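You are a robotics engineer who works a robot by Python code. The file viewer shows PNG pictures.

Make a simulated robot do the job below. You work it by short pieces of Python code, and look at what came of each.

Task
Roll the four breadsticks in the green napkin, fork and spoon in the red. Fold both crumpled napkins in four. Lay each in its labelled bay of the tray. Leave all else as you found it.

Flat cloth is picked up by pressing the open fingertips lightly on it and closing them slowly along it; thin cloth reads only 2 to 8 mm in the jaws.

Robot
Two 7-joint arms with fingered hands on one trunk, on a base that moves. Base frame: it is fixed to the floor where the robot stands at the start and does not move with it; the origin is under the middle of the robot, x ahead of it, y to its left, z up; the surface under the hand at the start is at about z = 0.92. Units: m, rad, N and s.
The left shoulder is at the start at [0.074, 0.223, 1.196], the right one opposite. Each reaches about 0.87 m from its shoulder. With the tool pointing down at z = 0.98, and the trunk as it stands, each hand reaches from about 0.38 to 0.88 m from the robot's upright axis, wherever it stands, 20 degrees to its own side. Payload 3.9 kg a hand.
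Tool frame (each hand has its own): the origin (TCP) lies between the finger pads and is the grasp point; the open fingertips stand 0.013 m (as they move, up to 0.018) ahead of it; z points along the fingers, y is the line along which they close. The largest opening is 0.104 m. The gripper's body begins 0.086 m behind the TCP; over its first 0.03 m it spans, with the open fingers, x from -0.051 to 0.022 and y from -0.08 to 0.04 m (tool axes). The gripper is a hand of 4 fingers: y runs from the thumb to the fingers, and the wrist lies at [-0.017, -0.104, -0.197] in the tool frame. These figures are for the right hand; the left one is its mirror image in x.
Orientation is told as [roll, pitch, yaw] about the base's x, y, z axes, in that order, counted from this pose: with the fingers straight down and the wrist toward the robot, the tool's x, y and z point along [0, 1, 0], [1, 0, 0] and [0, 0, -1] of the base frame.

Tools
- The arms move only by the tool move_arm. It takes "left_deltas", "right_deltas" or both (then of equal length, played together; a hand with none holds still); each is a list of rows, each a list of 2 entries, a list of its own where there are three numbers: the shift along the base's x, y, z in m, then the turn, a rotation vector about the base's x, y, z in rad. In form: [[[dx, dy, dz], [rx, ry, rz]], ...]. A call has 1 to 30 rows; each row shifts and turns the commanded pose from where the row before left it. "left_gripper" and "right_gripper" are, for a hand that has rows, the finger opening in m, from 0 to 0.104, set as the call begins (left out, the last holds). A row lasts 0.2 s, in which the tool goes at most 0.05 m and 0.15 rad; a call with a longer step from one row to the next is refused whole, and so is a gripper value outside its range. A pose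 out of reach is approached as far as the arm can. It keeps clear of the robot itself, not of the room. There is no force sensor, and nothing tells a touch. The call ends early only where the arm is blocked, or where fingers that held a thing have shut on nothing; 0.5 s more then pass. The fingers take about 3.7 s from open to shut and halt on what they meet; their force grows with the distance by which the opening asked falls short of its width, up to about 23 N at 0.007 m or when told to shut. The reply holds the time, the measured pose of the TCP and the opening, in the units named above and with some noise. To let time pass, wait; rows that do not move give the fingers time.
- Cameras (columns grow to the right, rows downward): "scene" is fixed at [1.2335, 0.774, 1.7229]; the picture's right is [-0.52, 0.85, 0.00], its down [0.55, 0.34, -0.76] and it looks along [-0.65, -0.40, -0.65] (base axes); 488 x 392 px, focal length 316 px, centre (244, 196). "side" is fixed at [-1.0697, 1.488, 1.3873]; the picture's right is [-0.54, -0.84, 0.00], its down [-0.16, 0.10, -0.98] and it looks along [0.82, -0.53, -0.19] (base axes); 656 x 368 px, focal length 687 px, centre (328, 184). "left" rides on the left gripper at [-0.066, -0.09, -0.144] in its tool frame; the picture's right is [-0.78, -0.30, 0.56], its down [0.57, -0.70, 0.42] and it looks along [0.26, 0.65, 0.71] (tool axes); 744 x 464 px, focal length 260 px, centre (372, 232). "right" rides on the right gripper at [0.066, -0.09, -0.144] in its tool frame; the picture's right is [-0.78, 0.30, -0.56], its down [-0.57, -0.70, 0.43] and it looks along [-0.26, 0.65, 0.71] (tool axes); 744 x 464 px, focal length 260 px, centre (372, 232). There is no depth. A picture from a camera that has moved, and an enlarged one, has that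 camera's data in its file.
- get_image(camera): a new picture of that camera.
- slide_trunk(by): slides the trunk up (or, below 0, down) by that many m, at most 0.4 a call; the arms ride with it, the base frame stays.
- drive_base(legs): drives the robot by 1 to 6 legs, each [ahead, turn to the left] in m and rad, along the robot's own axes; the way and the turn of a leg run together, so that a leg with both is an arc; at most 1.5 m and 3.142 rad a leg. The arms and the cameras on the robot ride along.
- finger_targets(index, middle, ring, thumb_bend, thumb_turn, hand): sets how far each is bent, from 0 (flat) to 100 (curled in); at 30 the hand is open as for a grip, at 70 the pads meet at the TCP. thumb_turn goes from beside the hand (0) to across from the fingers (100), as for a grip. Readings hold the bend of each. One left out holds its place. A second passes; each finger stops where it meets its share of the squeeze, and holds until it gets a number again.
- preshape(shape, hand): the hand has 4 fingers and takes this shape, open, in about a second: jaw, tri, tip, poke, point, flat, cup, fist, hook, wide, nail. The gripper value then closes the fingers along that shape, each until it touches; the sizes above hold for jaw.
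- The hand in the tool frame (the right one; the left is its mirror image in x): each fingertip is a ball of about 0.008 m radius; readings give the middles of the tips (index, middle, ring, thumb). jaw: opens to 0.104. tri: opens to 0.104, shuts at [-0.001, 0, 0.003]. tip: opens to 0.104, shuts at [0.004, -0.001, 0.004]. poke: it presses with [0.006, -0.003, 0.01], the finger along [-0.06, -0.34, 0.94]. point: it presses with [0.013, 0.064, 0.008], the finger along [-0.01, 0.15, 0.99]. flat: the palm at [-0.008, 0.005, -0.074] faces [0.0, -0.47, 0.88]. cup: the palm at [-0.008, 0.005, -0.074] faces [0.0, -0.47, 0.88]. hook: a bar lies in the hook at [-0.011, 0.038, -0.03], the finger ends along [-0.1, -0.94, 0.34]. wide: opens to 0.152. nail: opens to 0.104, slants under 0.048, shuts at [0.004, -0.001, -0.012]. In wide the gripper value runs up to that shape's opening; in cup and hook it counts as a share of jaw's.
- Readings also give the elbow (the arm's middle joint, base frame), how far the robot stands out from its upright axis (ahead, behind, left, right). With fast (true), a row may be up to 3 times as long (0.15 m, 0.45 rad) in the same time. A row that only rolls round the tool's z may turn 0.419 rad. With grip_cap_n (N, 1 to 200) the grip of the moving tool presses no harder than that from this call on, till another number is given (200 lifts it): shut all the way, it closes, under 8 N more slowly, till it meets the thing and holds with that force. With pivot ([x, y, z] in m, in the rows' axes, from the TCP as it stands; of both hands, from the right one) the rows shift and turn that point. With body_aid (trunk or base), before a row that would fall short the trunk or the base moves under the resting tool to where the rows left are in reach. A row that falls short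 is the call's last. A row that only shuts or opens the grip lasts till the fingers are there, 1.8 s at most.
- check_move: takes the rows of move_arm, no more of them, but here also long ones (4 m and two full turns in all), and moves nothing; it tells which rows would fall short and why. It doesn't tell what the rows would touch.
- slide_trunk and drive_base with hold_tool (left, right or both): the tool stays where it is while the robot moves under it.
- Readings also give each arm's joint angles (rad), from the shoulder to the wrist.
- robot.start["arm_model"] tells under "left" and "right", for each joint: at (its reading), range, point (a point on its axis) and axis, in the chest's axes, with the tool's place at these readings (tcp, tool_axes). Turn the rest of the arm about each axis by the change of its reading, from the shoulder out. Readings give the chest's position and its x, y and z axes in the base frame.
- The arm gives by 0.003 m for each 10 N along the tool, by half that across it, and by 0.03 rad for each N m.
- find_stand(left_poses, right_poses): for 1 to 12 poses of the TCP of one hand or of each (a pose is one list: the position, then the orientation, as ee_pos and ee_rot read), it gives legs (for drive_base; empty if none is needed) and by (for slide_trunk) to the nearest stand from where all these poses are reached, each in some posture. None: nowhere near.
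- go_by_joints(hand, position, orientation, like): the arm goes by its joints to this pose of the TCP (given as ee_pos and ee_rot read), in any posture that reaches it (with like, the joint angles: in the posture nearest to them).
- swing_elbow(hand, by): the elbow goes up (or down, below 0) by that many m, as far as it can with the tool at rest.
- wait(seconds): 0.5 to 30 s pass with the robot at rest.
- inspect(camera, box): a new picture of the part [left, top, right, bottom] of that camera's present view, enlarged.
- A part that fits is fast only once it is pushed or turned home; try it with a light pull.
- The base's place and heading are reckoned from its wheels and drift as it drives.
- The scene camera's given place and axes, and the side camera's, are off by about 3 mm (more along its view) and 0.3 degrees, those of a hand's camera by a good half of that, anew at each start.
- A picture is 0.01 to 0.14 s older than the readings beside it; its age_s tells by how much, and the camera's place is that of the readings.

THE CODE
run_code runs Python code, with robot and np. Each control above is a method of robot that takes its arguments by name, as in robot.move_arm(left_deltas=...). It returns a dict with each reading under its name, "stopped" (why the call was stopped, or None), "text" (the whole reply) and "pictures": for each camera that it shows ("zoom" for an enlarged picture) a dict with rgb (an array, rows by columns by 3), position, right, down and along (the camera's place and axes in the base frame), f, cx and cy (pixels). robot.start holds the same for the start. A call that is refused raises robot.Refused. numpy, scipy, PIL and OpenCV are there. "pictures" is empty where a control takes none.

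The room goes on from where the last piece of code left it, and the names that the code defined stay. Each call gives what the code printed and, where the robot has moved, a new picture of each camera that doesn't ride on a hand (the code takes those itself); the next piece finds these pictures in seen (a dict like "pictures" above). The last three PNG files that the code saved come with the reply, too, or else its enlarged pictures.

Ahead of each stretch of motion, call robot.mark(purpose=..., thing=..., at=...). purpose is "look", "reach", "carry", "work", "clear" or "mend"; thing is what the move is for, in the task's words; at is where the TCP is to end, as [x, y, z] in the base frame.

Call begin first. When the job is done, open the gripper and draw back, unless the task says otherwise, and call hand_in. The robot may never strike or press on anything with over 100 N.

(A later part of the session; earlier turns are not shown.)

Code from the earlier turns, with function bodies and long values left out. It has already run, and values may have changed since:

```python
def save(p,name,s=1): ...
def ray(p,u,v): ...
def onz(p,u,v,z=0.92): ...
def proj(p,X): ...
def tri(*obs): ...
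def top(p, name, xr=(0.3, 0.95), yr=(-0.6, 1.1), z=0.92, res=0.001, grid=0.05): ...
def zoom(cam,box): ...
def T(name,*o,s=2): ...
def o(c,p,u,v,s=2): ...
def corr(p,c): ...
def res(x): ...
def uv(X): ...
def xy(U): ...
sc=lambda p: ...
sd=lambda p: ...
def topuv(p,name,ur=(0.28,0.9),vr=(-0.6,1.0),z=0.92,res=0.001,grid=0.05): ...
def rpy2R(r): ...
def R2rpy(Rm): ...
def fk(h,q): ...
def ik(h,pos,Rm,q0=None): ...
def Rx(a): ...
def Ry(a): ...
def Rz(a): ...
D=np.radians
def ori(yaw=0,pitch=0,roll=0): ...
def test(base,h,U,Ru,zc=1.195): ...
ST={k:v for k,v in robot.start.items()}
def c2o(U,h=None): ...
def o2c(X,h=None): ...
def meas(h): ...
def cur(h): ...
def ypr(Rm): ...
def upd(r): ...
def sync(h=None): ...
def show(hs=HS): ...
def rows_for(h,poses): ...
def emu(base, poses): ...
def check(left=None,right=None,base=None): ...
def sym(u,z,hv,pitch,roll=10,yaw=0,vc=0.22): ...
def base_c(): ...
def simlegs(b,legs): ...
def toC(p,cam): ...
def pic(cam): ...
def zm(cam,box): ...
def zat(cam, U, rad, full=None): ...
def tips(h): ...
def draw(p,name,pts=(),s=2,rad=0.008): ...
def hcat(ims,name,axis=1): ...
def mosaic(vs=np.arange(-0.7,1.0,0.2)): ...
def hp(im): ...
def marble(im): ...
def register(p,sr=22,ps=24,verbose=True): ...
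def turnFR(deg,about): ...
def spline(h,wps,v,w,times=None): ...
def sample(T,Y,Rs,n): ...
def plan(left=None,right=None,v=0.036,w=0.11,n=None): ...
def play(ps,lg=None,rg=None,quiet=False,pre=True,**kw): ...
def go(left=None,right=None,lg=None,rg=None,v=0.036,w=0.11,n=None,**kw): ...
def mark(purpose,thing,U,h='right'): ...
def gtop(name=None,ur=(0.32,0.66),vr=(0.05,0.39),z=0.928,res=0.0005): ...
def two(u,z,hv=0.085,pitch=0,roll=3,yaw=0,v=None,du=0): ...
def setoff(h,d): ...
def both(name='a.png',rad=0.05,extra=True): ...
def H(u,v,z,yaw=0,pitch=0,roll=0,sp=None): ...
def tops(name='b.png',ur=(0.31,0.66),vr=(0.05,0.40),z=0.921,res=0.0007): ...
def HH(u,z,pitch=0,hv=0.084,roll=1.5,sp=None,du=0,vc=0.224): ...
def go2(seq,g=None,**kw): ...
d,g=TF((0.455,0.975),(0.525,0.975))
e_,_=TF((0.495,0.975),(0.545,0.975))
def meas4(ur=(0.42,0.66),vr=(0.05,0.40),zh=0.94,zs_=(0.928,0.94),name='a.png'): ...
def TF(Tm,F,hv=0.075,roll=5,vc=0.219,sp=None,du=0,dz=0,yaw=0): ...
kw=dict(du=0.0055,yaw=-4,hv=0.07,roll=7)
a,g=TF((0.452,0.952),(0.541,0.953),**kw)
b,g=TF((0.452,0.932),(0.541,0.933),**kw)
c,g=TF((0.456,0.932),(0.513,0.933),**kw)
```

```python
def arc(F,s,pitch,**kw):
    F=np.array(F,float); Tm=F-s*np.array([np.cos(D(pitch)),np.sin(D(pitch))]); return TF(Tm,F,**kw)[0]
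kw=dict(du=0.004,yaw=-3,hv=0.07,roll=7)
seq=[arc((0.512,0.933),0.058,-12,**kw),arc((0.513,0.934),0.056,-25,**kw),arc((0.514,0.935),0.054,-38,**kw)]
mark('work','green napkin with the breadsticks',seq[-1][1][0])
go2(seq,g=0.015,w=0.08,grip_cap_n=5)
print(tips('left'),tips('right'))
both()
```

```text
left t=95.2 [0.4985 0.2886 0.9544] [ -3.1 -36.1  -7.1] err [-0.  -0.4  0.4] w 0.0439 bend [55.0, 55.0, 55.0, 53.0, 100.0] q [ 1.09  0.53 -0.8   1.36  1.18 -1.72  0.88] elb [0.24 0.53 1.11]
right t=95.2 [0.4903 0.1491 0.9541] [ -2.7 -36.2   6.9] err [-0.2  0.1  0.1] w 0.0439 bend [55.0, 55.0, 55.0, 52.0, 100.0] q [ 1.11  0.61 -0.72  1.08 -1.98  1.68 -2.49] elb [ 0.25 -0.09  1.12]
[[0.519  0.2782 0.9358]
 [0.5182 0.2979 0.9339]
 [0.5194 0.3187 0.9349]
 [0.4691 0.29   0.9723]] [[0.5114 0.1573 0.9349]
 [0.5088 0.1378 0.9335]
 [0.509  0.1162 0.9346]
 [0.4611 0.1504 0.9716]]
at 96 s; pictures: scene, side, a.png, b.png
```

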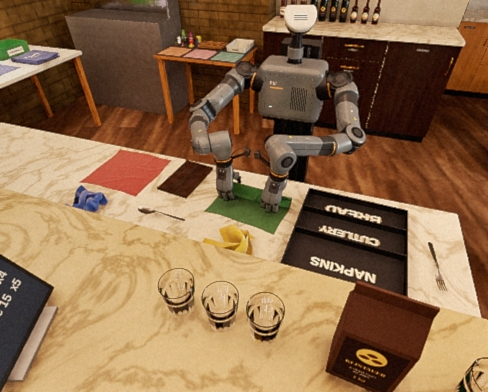

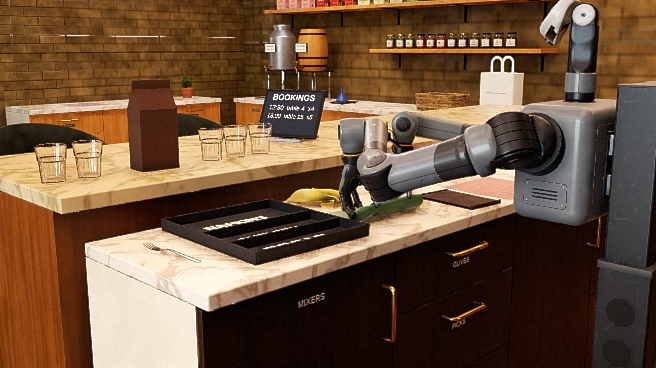

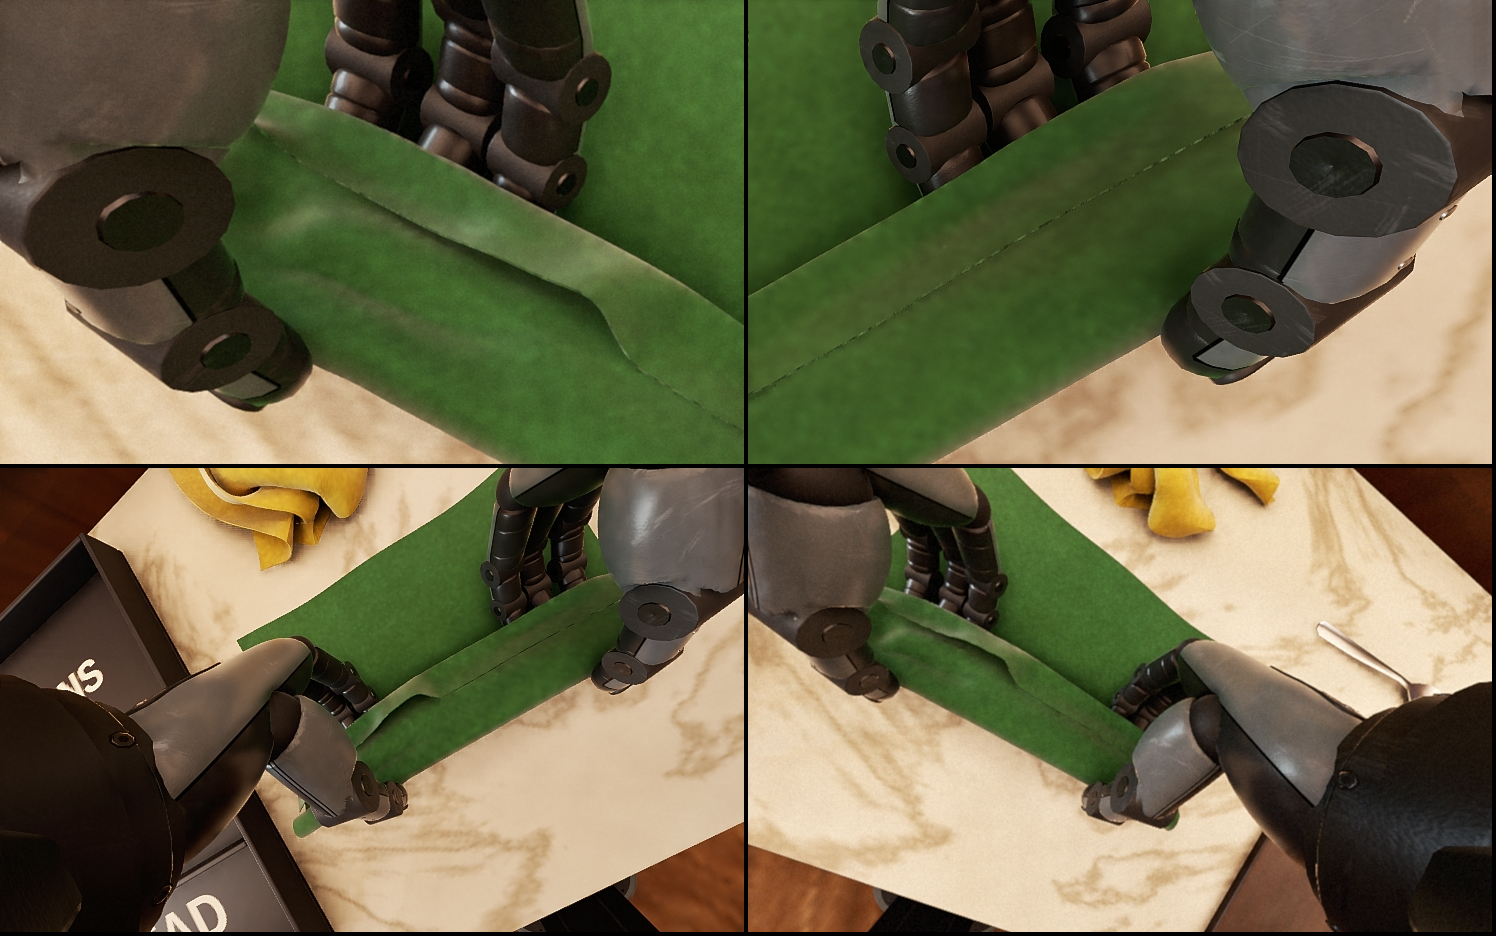

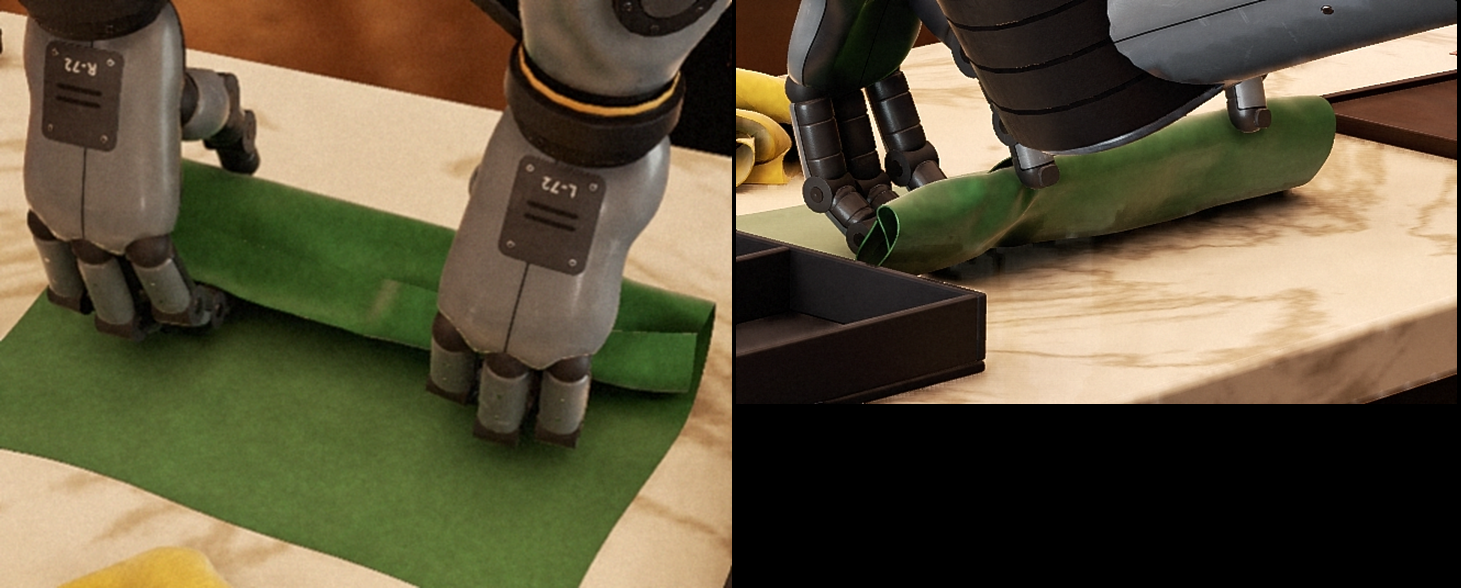

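```python
seq=[arc((0.516,0.934),0.061,-53,**kw)]
mark('work','green napkin with the breadsticks',seq[-1][1][0])
go2(seq,w=0.08)
print(tips('left'),tips('right'))
both()
```

```text
left t=97.6 [0.5051 0.2885 0.9625] [ -3.  -51.1  -6.9] err [ 1.1 -0.5  2.3] w 0.0439 bend [55.0, 56.0, 55.0, 53.0, 100.0] q [ 1.28  0.35 -0.82  0.85  1.32 -1.85  0.71] elb [0.27 0.46 1.15]
right t=97.6 [0.4958 0.1491 0.9599] [ -3.  -51.6   6.9] err [-0.2  0.1 -0.3] w 0.0439 bend [55.0, 55.0, 55.0, 53.0, 100.0] q [ 1.27  0.44 -0.74  0.6  -1.92  1.82 -2.67] elb [ 0.27 -0.02  1.15]
[[0.5194 0.2781 0.9388]
 [0.5181 0.298  0.9384]
 [0.5204 0.319  0.9387]
 [0.4811 0.2893 0.9882]] [[0.5113 0.1572 0.9358]
 [0.5081 0.1381 0.935 ]
 [0.5085 0.1164 0.9357]
 [0.4724 0.1502 0.9845]]
at 99 s; pictures: scene, side, a.png, b.png
```

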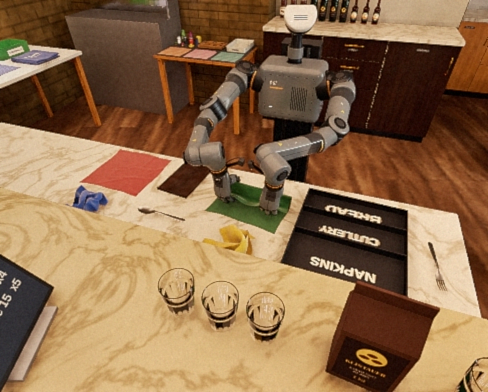

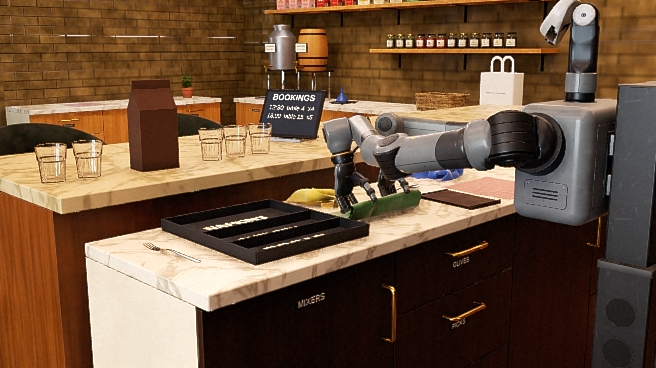

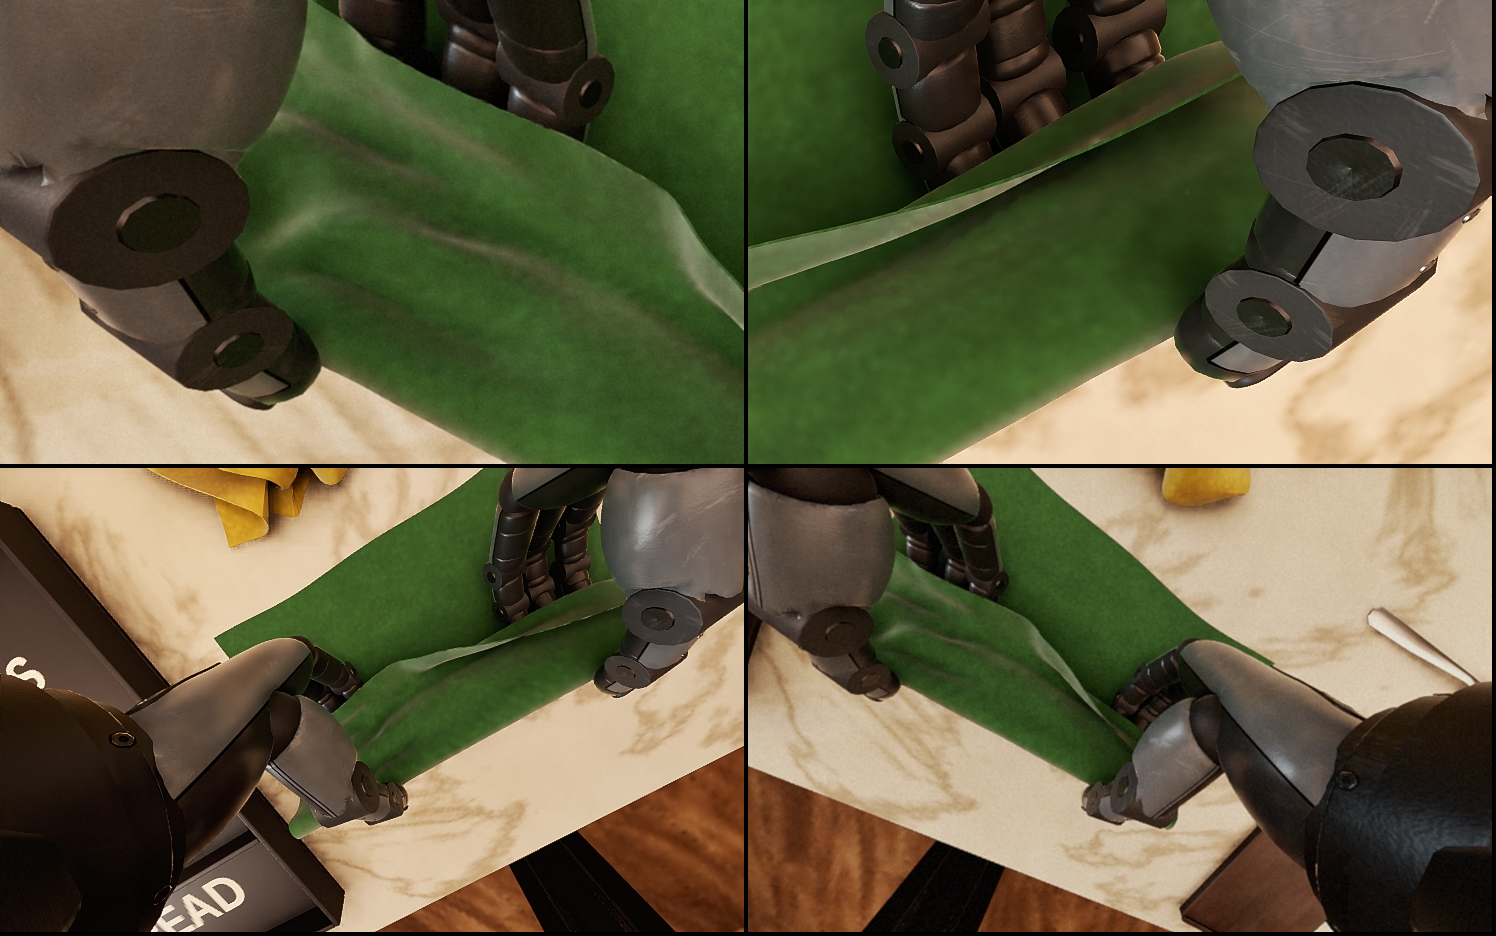

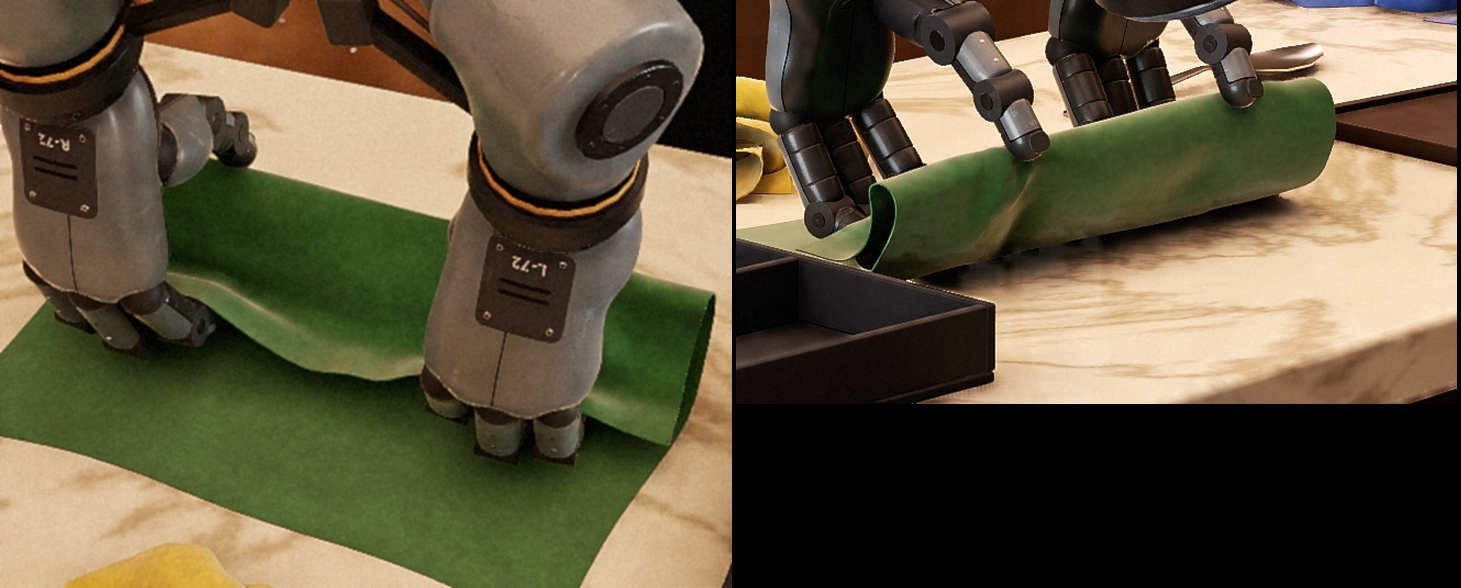

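```python
def one(h,Tm,F,sp=None,**k):
    p,g=TF(Tm,F,sp=sp,**k); return p[0 if h=='left' else 1],g
def oarc(h,F,s,pitch,sp=None,**k): return arc(F,s,pitch,sp=sp,**k)[0 if h=='left' else 1]
def go1(h,wps,g=None,**k):
    a={h:wps,('lg' if h=='left' else 'rg'):g}
    try: return go(**a,**k)
    except RuntimeError as ex:
        if str(ex)!='stopped' or 'held thing' not in str(ST.get('stopped')): raise
        a[h]=[wps[-1]]; return go(**a,**k)
go(rg=0.015,grip_cap_n=8,quiet=True)
e_=oarc('left',(0.546,0.955),0.096,-2,**kw)
mark('reach','green napkin with the breadsticks',e_[0],'left')
go1('left',[oarc('left',(0.520,0.937),0.078,-51,**kw),oarc('left',(0.540,0.937),0.096,-47,**kw)],g=0.08,n=6,quiet=True,grip_cap_n=8)
go1('left',[oarc('left',(0.548,0.945),0.096,-27,**kw),e_])
show(['right'])
both()
```

```text
left t=106.2 [0.5018 0.2894 0.9593] [-3.  -1.  -6.8] err [-0.3  0.4 -0.4] w 0.0796 bend [40.0, 39.0, 39.0, 39.0, 99.0] q [ 0.83  0.76 -0.86  1.92  0.64 -1.37  1.12] elb [0.19 0.6  1.07]
right t=106.2 [0.496  0.1492 0.9601] [ -3.2 -51.4   6.7] err [-0.   0.2 -0.1] w 0.0431 bend [55.0, 55.0, 56.0, 53.0, 99.0] q [ 1.27  0.44 -0.74  0.6  -1.92  1.82 -2.67] elb [ 0.27 -0.02  1.15]
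at 106 s; pictures: scene, side, a.png, b.png
```

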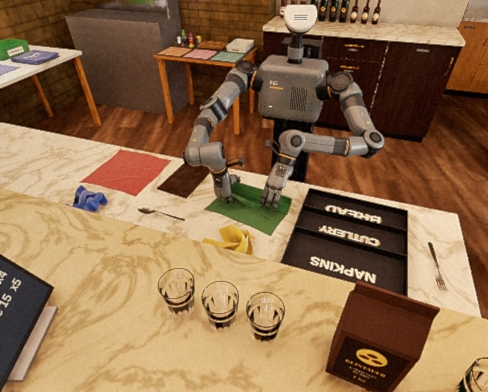

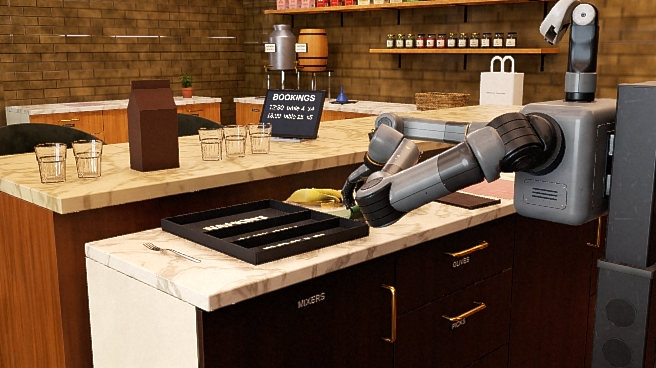

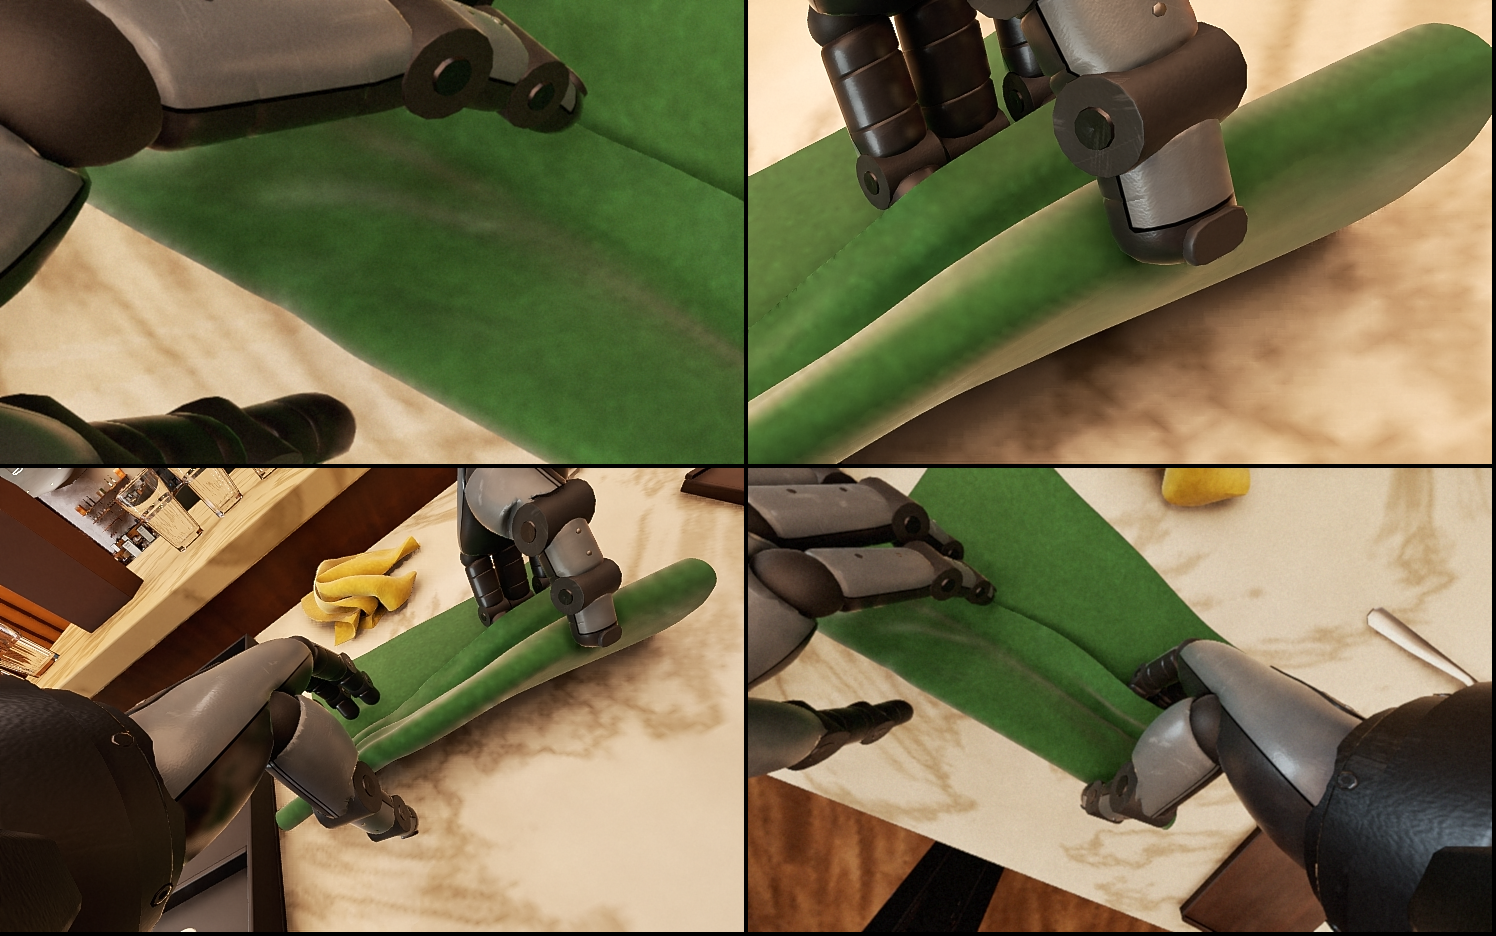

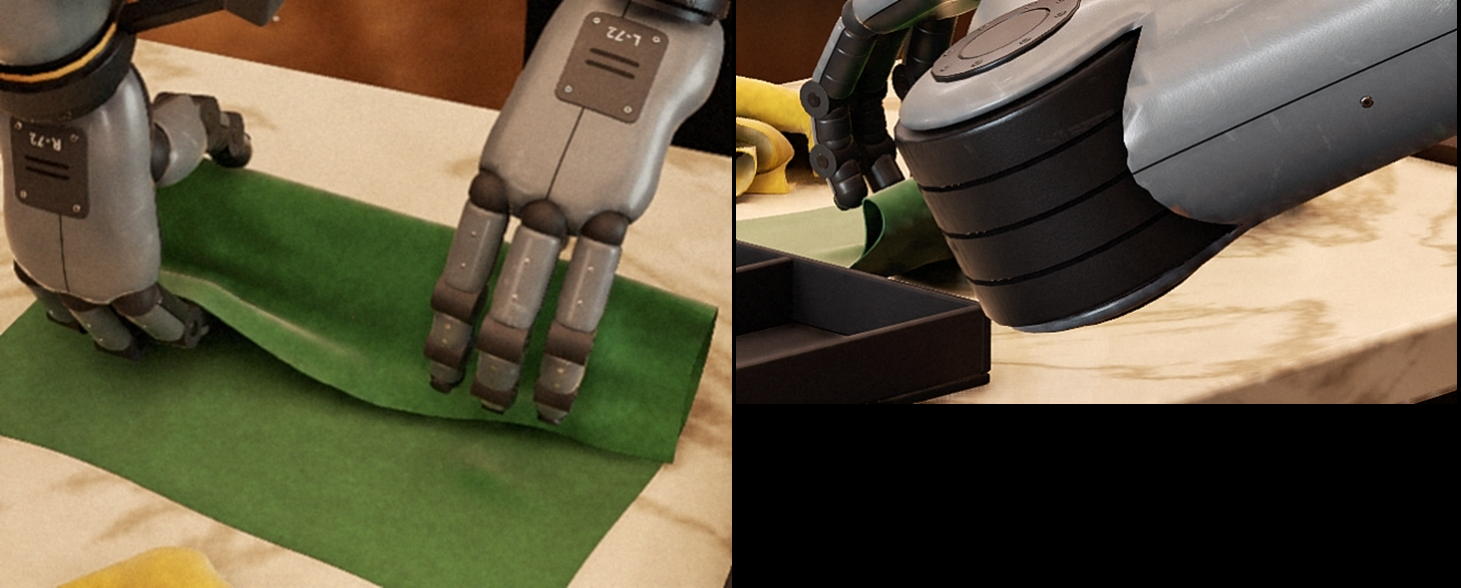

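```python
l,r_=pic('left'),pic('right'); zs=zat('scene',(0.50,0.25,0.95),0.075)
def ringpts(C,vs,r=0.008):
    return [(c[0],v,c[1]) for c in C for v in vs]
C=[(0.5075,0.9475),(0.4985,0.959),(0.4895,0.971),(0.513,0.961)]
pts=ringpts(C,[0.29,0.24])
hcat([hcat([draw(zat('left',(0.5,0.25,0.955),0.06,l),None,pts,1),draw(zat('right',(0.5,0.25,0.955),0.06,r_),None,pts,1)],None),hcat([draw(zs,None,pts,1.5),draw(zat('side',(0.5,0.3,0.95),0.03),None,pts,1.1)],None)],'a.png',0)
```

```text
at 106 s; pictures: a.png
```

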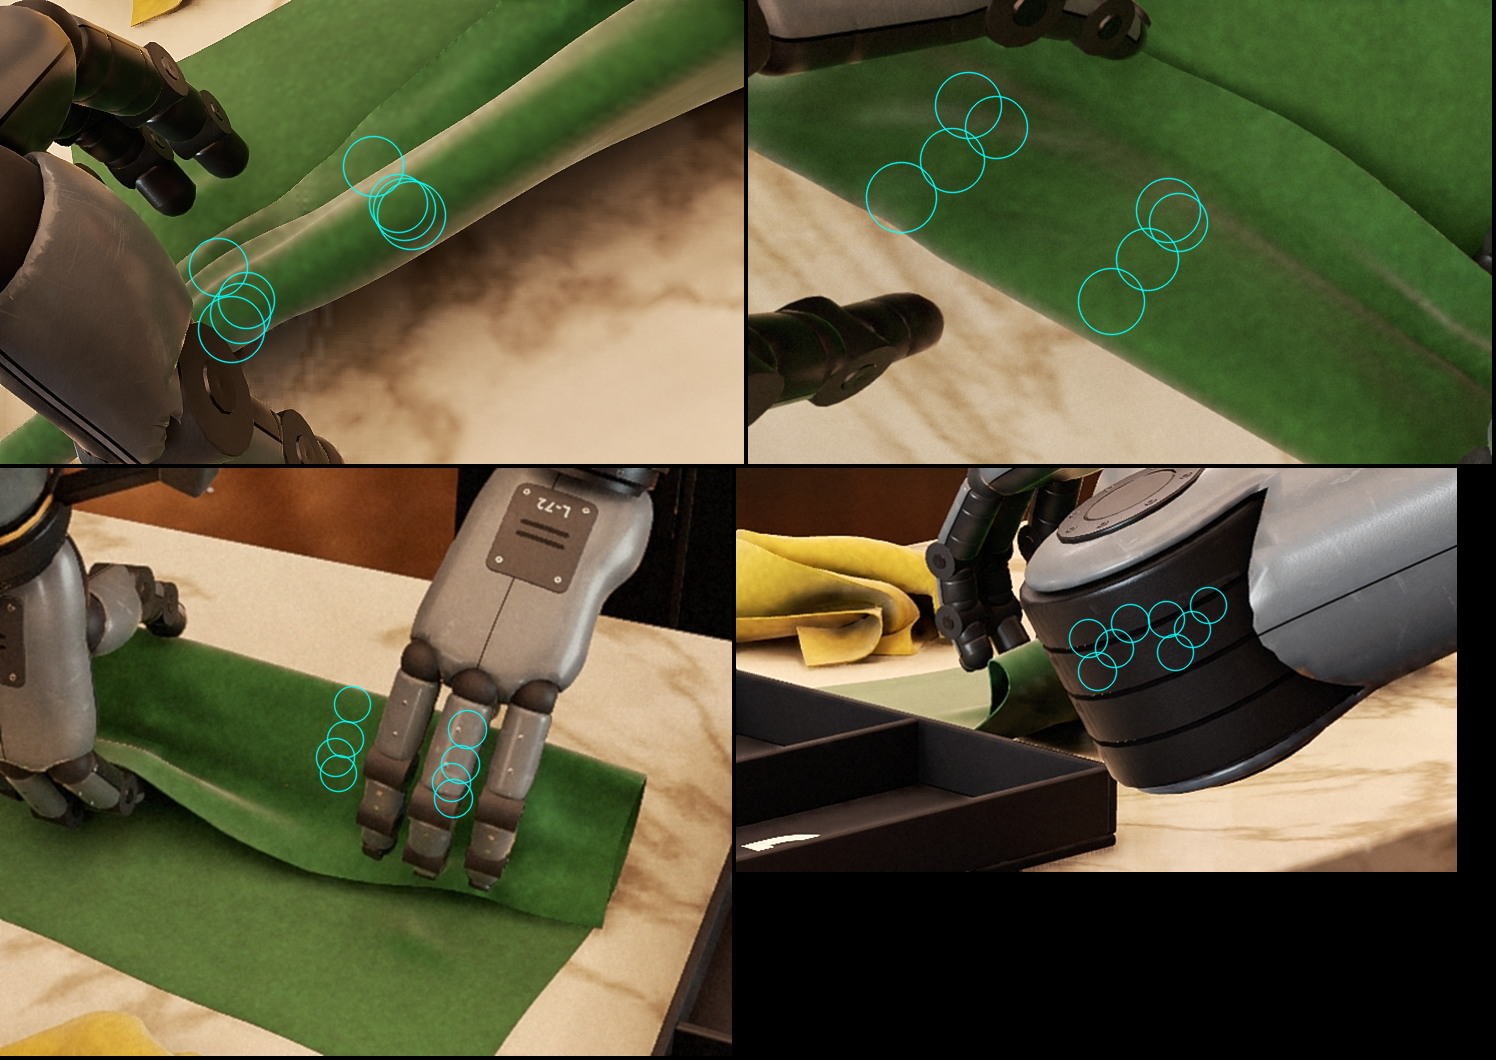

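```python
def carc(h,Cn,s,pitch,sp=None,**k):
    d=np.array([np.cos(D(pitch)),np.sin(D(pitch))]); return oarc(h,np.array(Cn)+d*s/2,s,pitch,sp,**k)
e_=carc('left',(0.5055,0.950),0.03,18,**kw)
mark('reach','green napkin with the breadsticks',e_[0],'left')
go1('left',[carc('left',(0.504,0.953),0.06,8,**kw),e_],g=0.0,n=11,grip_cap_n=8)
print(tips('left'))
both()
```

```text
left t=108.9 [0.5083 0.2884 0.9522] [-3.1 20.9 -7.2] err [-0.2 -0.6 -0.6] w 0.0086 bend [66.0, 67.0, 67.0, 65.0, 100.0] q [ 0.64  0.8  -0.94  2.01  0.08 -1.11  1.3 ] elb [0.15 0.63 1.04]
[[0.5205 0.2793 0.9539]
 [0.5218 0.2983 0.9512]
 [0.5228 0.3176 0.9523]
 [0.4937 0.288  0.9425]]
at 110 s; pictures: scene, side, a.png, b.png
```

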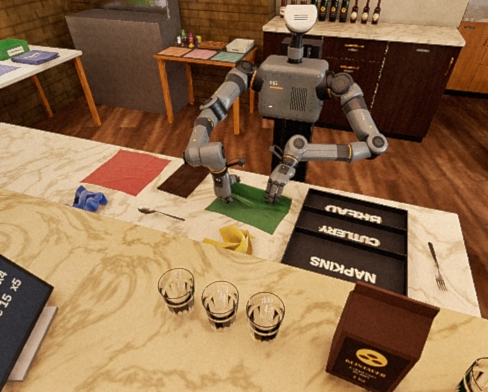

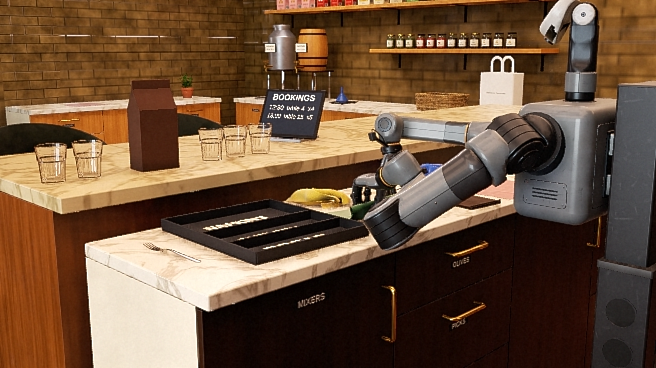

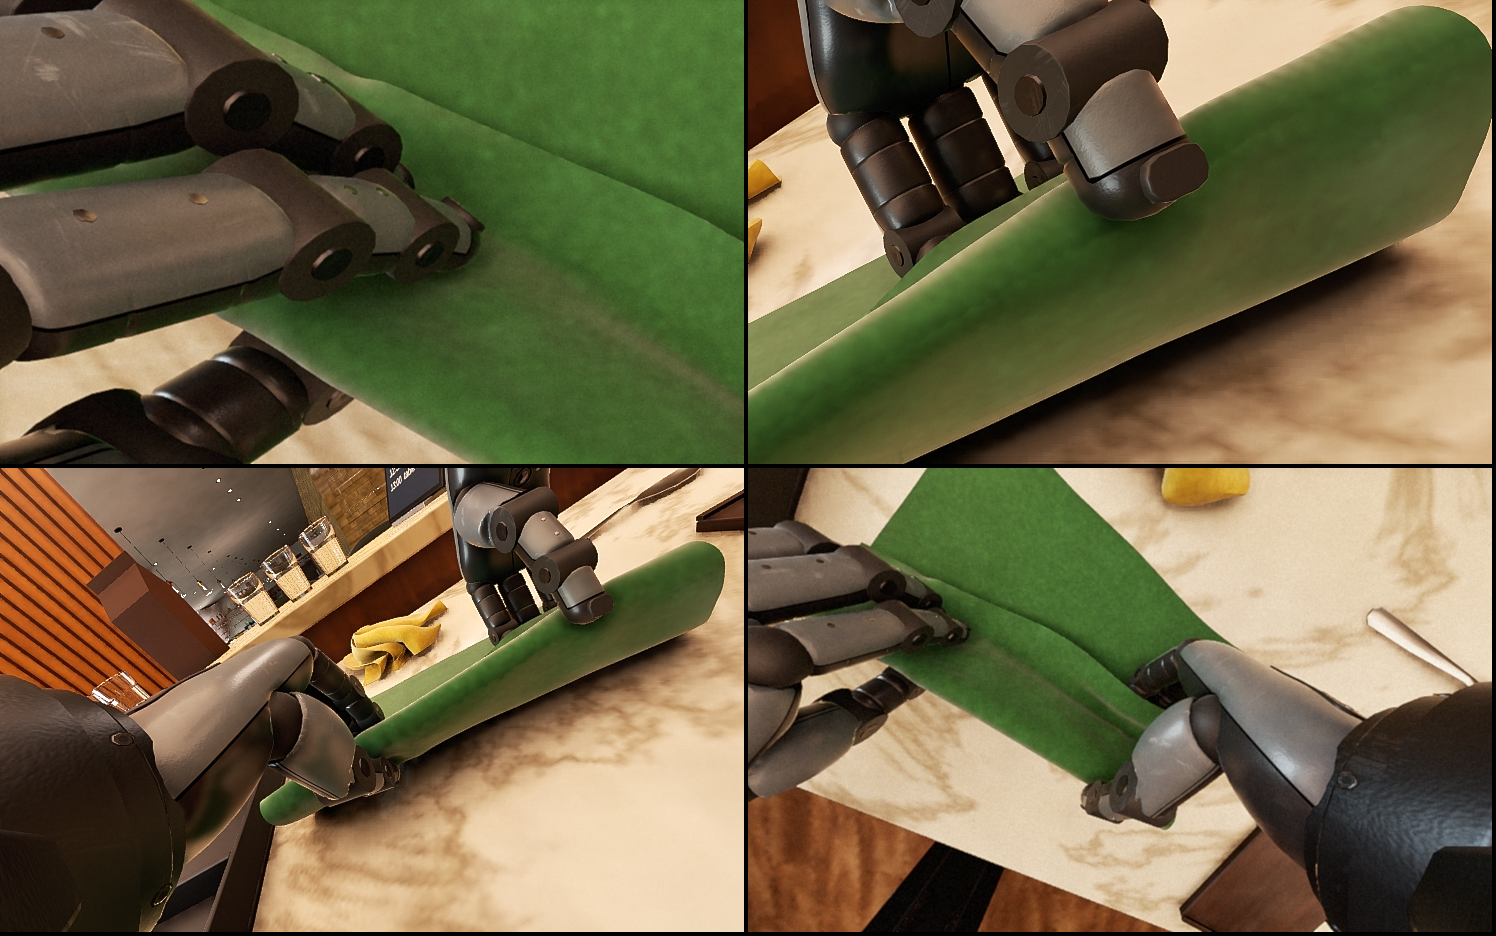

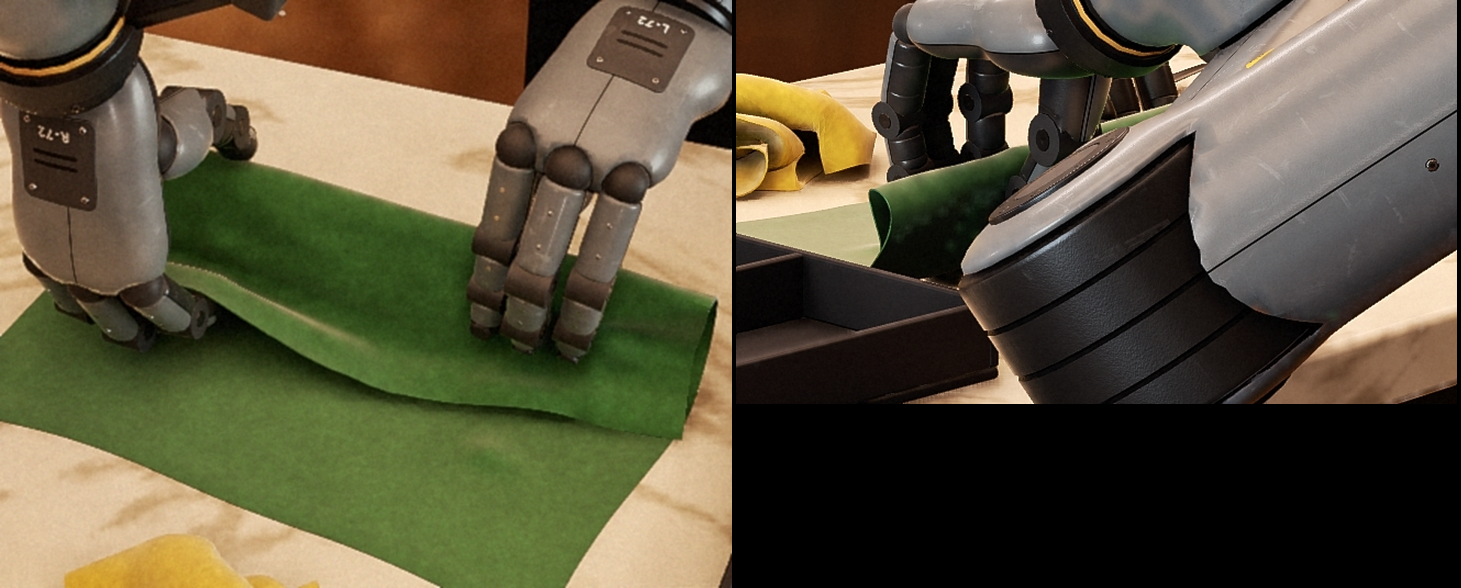

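```python
e_=oarc('right',(0.546,0.955),0.096,2,**kw)
mark('reach','green napkin with the breadsticks',e_[0],'right')
go1('right',[oarc('right',(0.520,0.936),0.078,-51,**kw),oarc('right',(0.540,0.936),0.096,-47,**kw)],g=0.08,n=6,quiet=True)
go1('right',[oarc('right',(0.548,0.945),0.096,-27,**kw),e_])
show(['left'])
both()
```

```text
right t=113.6 [0.4939 0.1494 0.9557] [-3.   3.1  6.8] err [-0.   0.4 -0.6] w 0.0792 bend [39.0, 39.0, 39.0, 40.0, 99.0] q [ 0.89  0.87 -0.74  1.78 -2.4   1.31 -2.13] elb [ 0.19 -0.16  1.11]
left t=113.6 [0.5083 0.2883 0.9522] [-3.1 20.9 -7.2] err [-0.1 -0.7 -0.6] w 0.0 bend [69.0, 70.0, 71.0, 69.0, 100.0] q [ 0.64  0.8  -0.94  2.01  0.08 -1.11  1.3 ] elb [0.15 0.63 1.04]
at 114 s; pictures: scene, side, a.png, b.png
```

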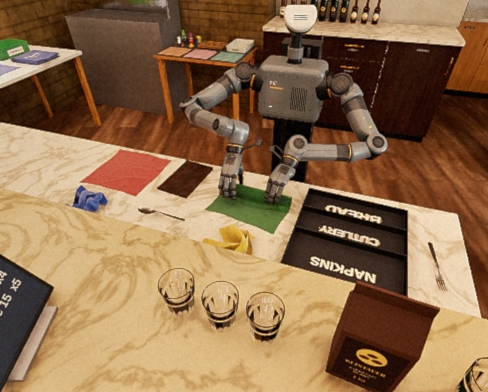

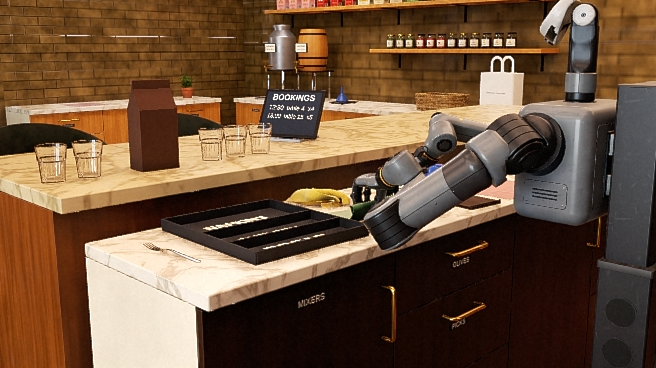

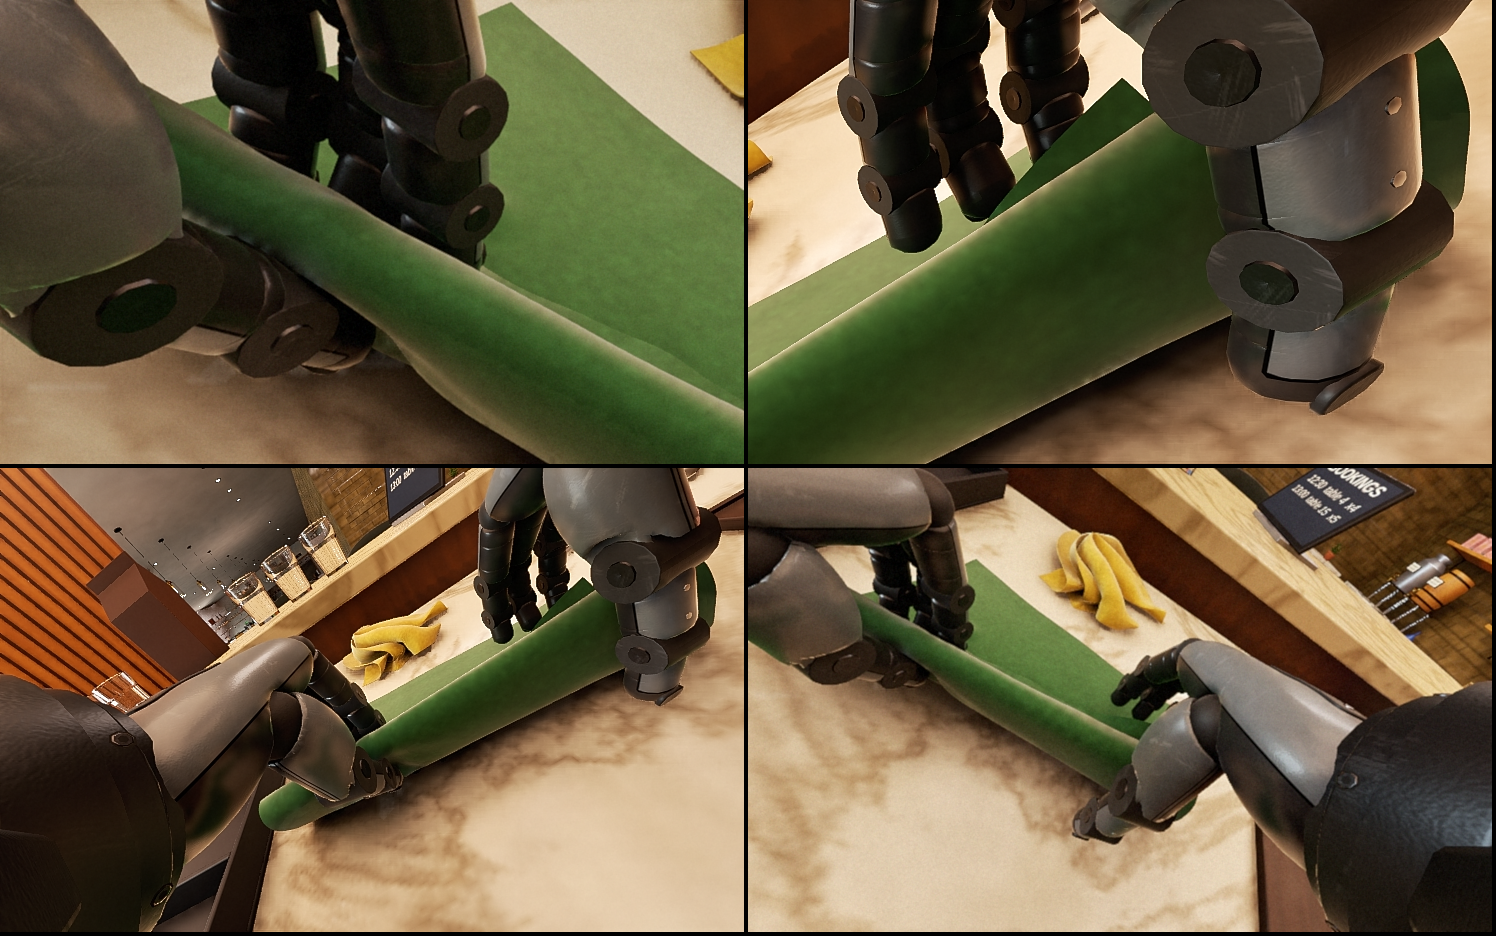

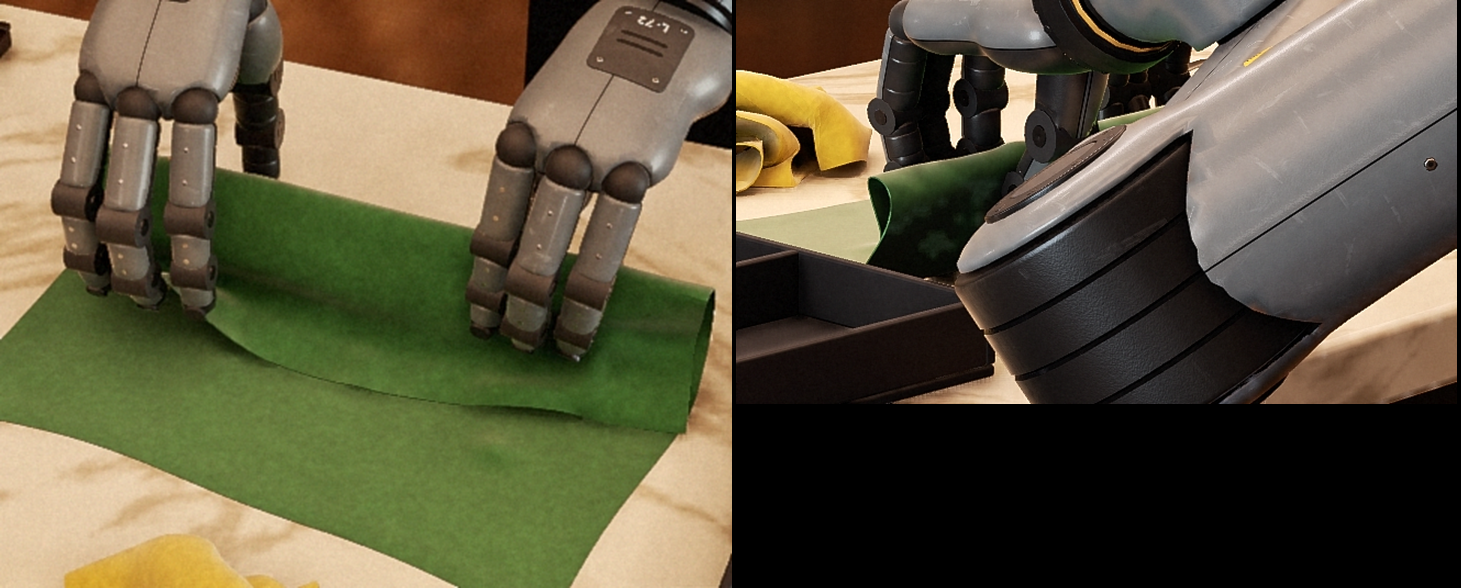

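```python
l,r_=pic('left'),pic('right')
hcat([hcat([draw(zat('left',(0.52,0.13,0.95),0.04,l),None,[],1),draw(zat('right',(0.51,0.16,0.95),0.05,r_),None,[],1)],None),hcat([draw(zat('scene',(0.52,0.14,0.95),0.05),None,[],1.5),draw(zat('scene',(0.51,0.32,0.95),0.05),None,[],1.5)],None)],'a.png',0)
print(tips('right'),tips('left'))
```

```text
[[0.5421 0.1579 0.9552]
 [0.5423 0.1361 0.9527]
 [0.5401 0.1138 0.9543]
 [0.445  0.1523 0.9495]] [[0.5144 0.2802 0.9499]
 [0.5157 0.2978 0.9482]
 [0.5146 0.3177 0.9484]
 [0.4907 0.2888 0.9409]]
at 114 s; pictures: a.png
```

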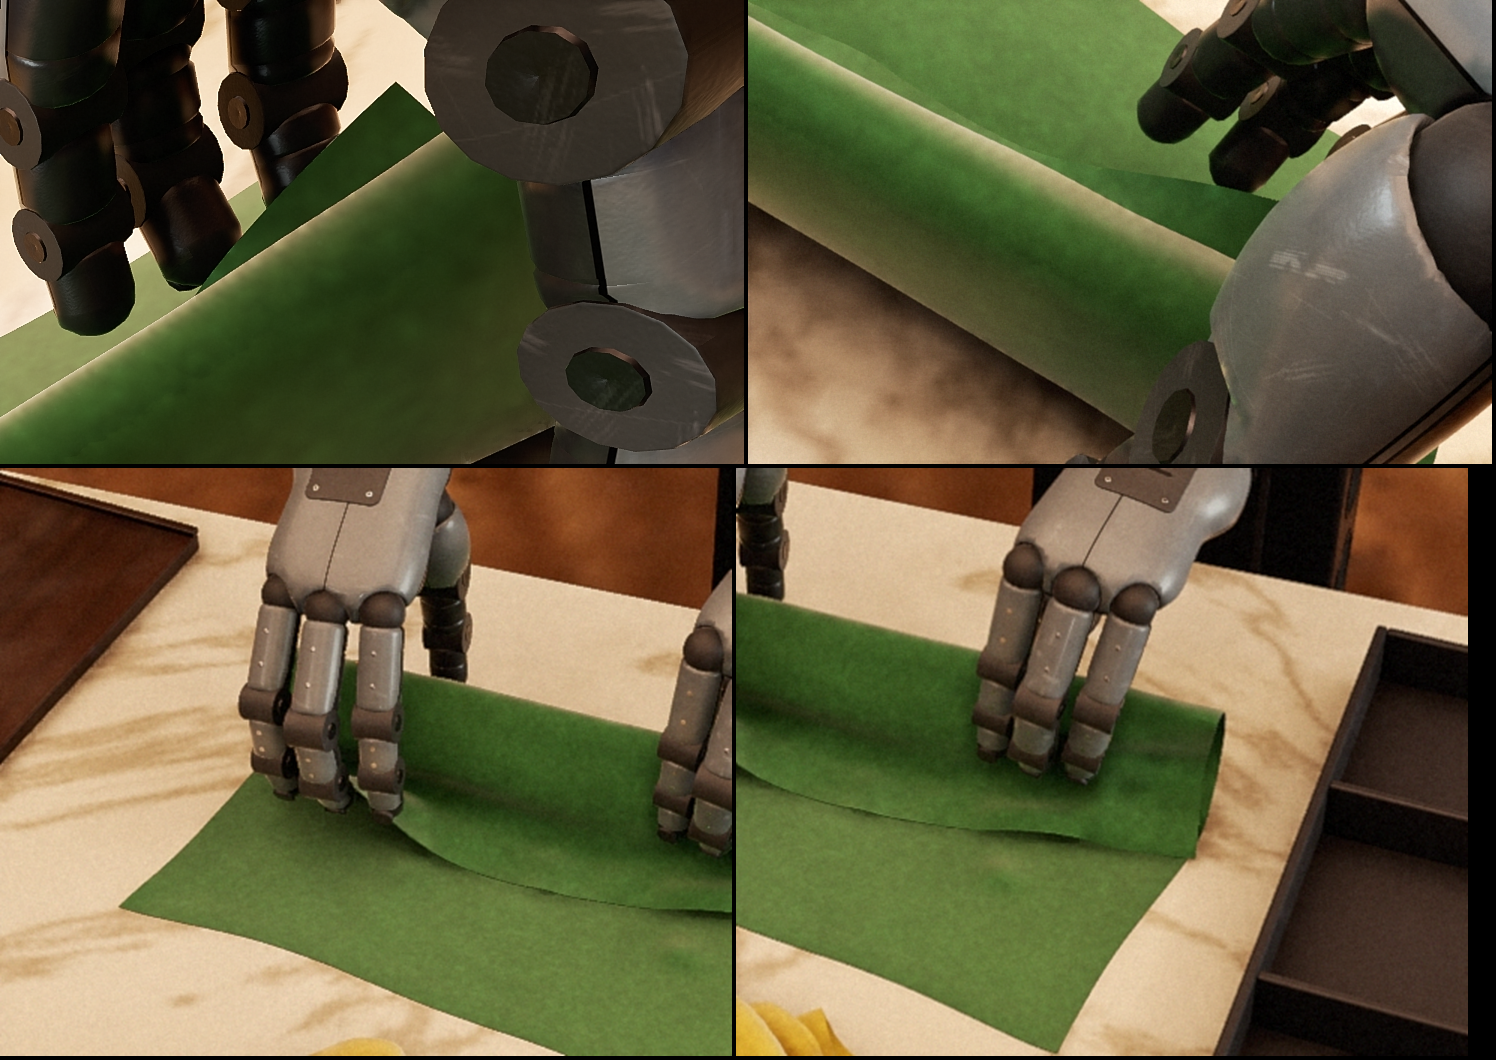

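```python
e_=carc('right',(0.504,0.9325),0.03,0,**kw)
mark('reach','green napkin with the breadsticks',e_[0],'right')
go1('right',[oarc('right',(0.542,0.975),0.088,8,**kw),oarc('right',(0.519,0.977),0.078,12,**kw),oarc('right',(0.524,0.955),0.072,8,0.008,**kw),oarc('right',(0.534,0.934),0.07,1,0.008,**kw)],g=0.054,v=0.012,quiet=True)
both('c.png',extra=False)
go1('right',[e_],g=0.0,n=9,grip_cap_n=8)
print(tips('right'))
both()
```

```text
right t=119.5 [0.4996 0.1489 0.9413] [-3.1  3.1  7.1] err [-0.2 -0.1  5.8] w 0.0 bend [70.0, 71.0, 72.0, 67.0, 100.0] q [ 0.89  0.87 -0.77  1.75 -2.41  1.27 -2.12] elb [ 0.19 -0.16  1.1 ]
[[0.5039 0.156  0.9384]
 [0.5013 0.1382 0.9359]
 [0.4979 0.1204 0.9376]
 [0.4836 0.1505 0.9362]]
at 121 s; pictures: scene, side, c.png, a.png, b.png
```

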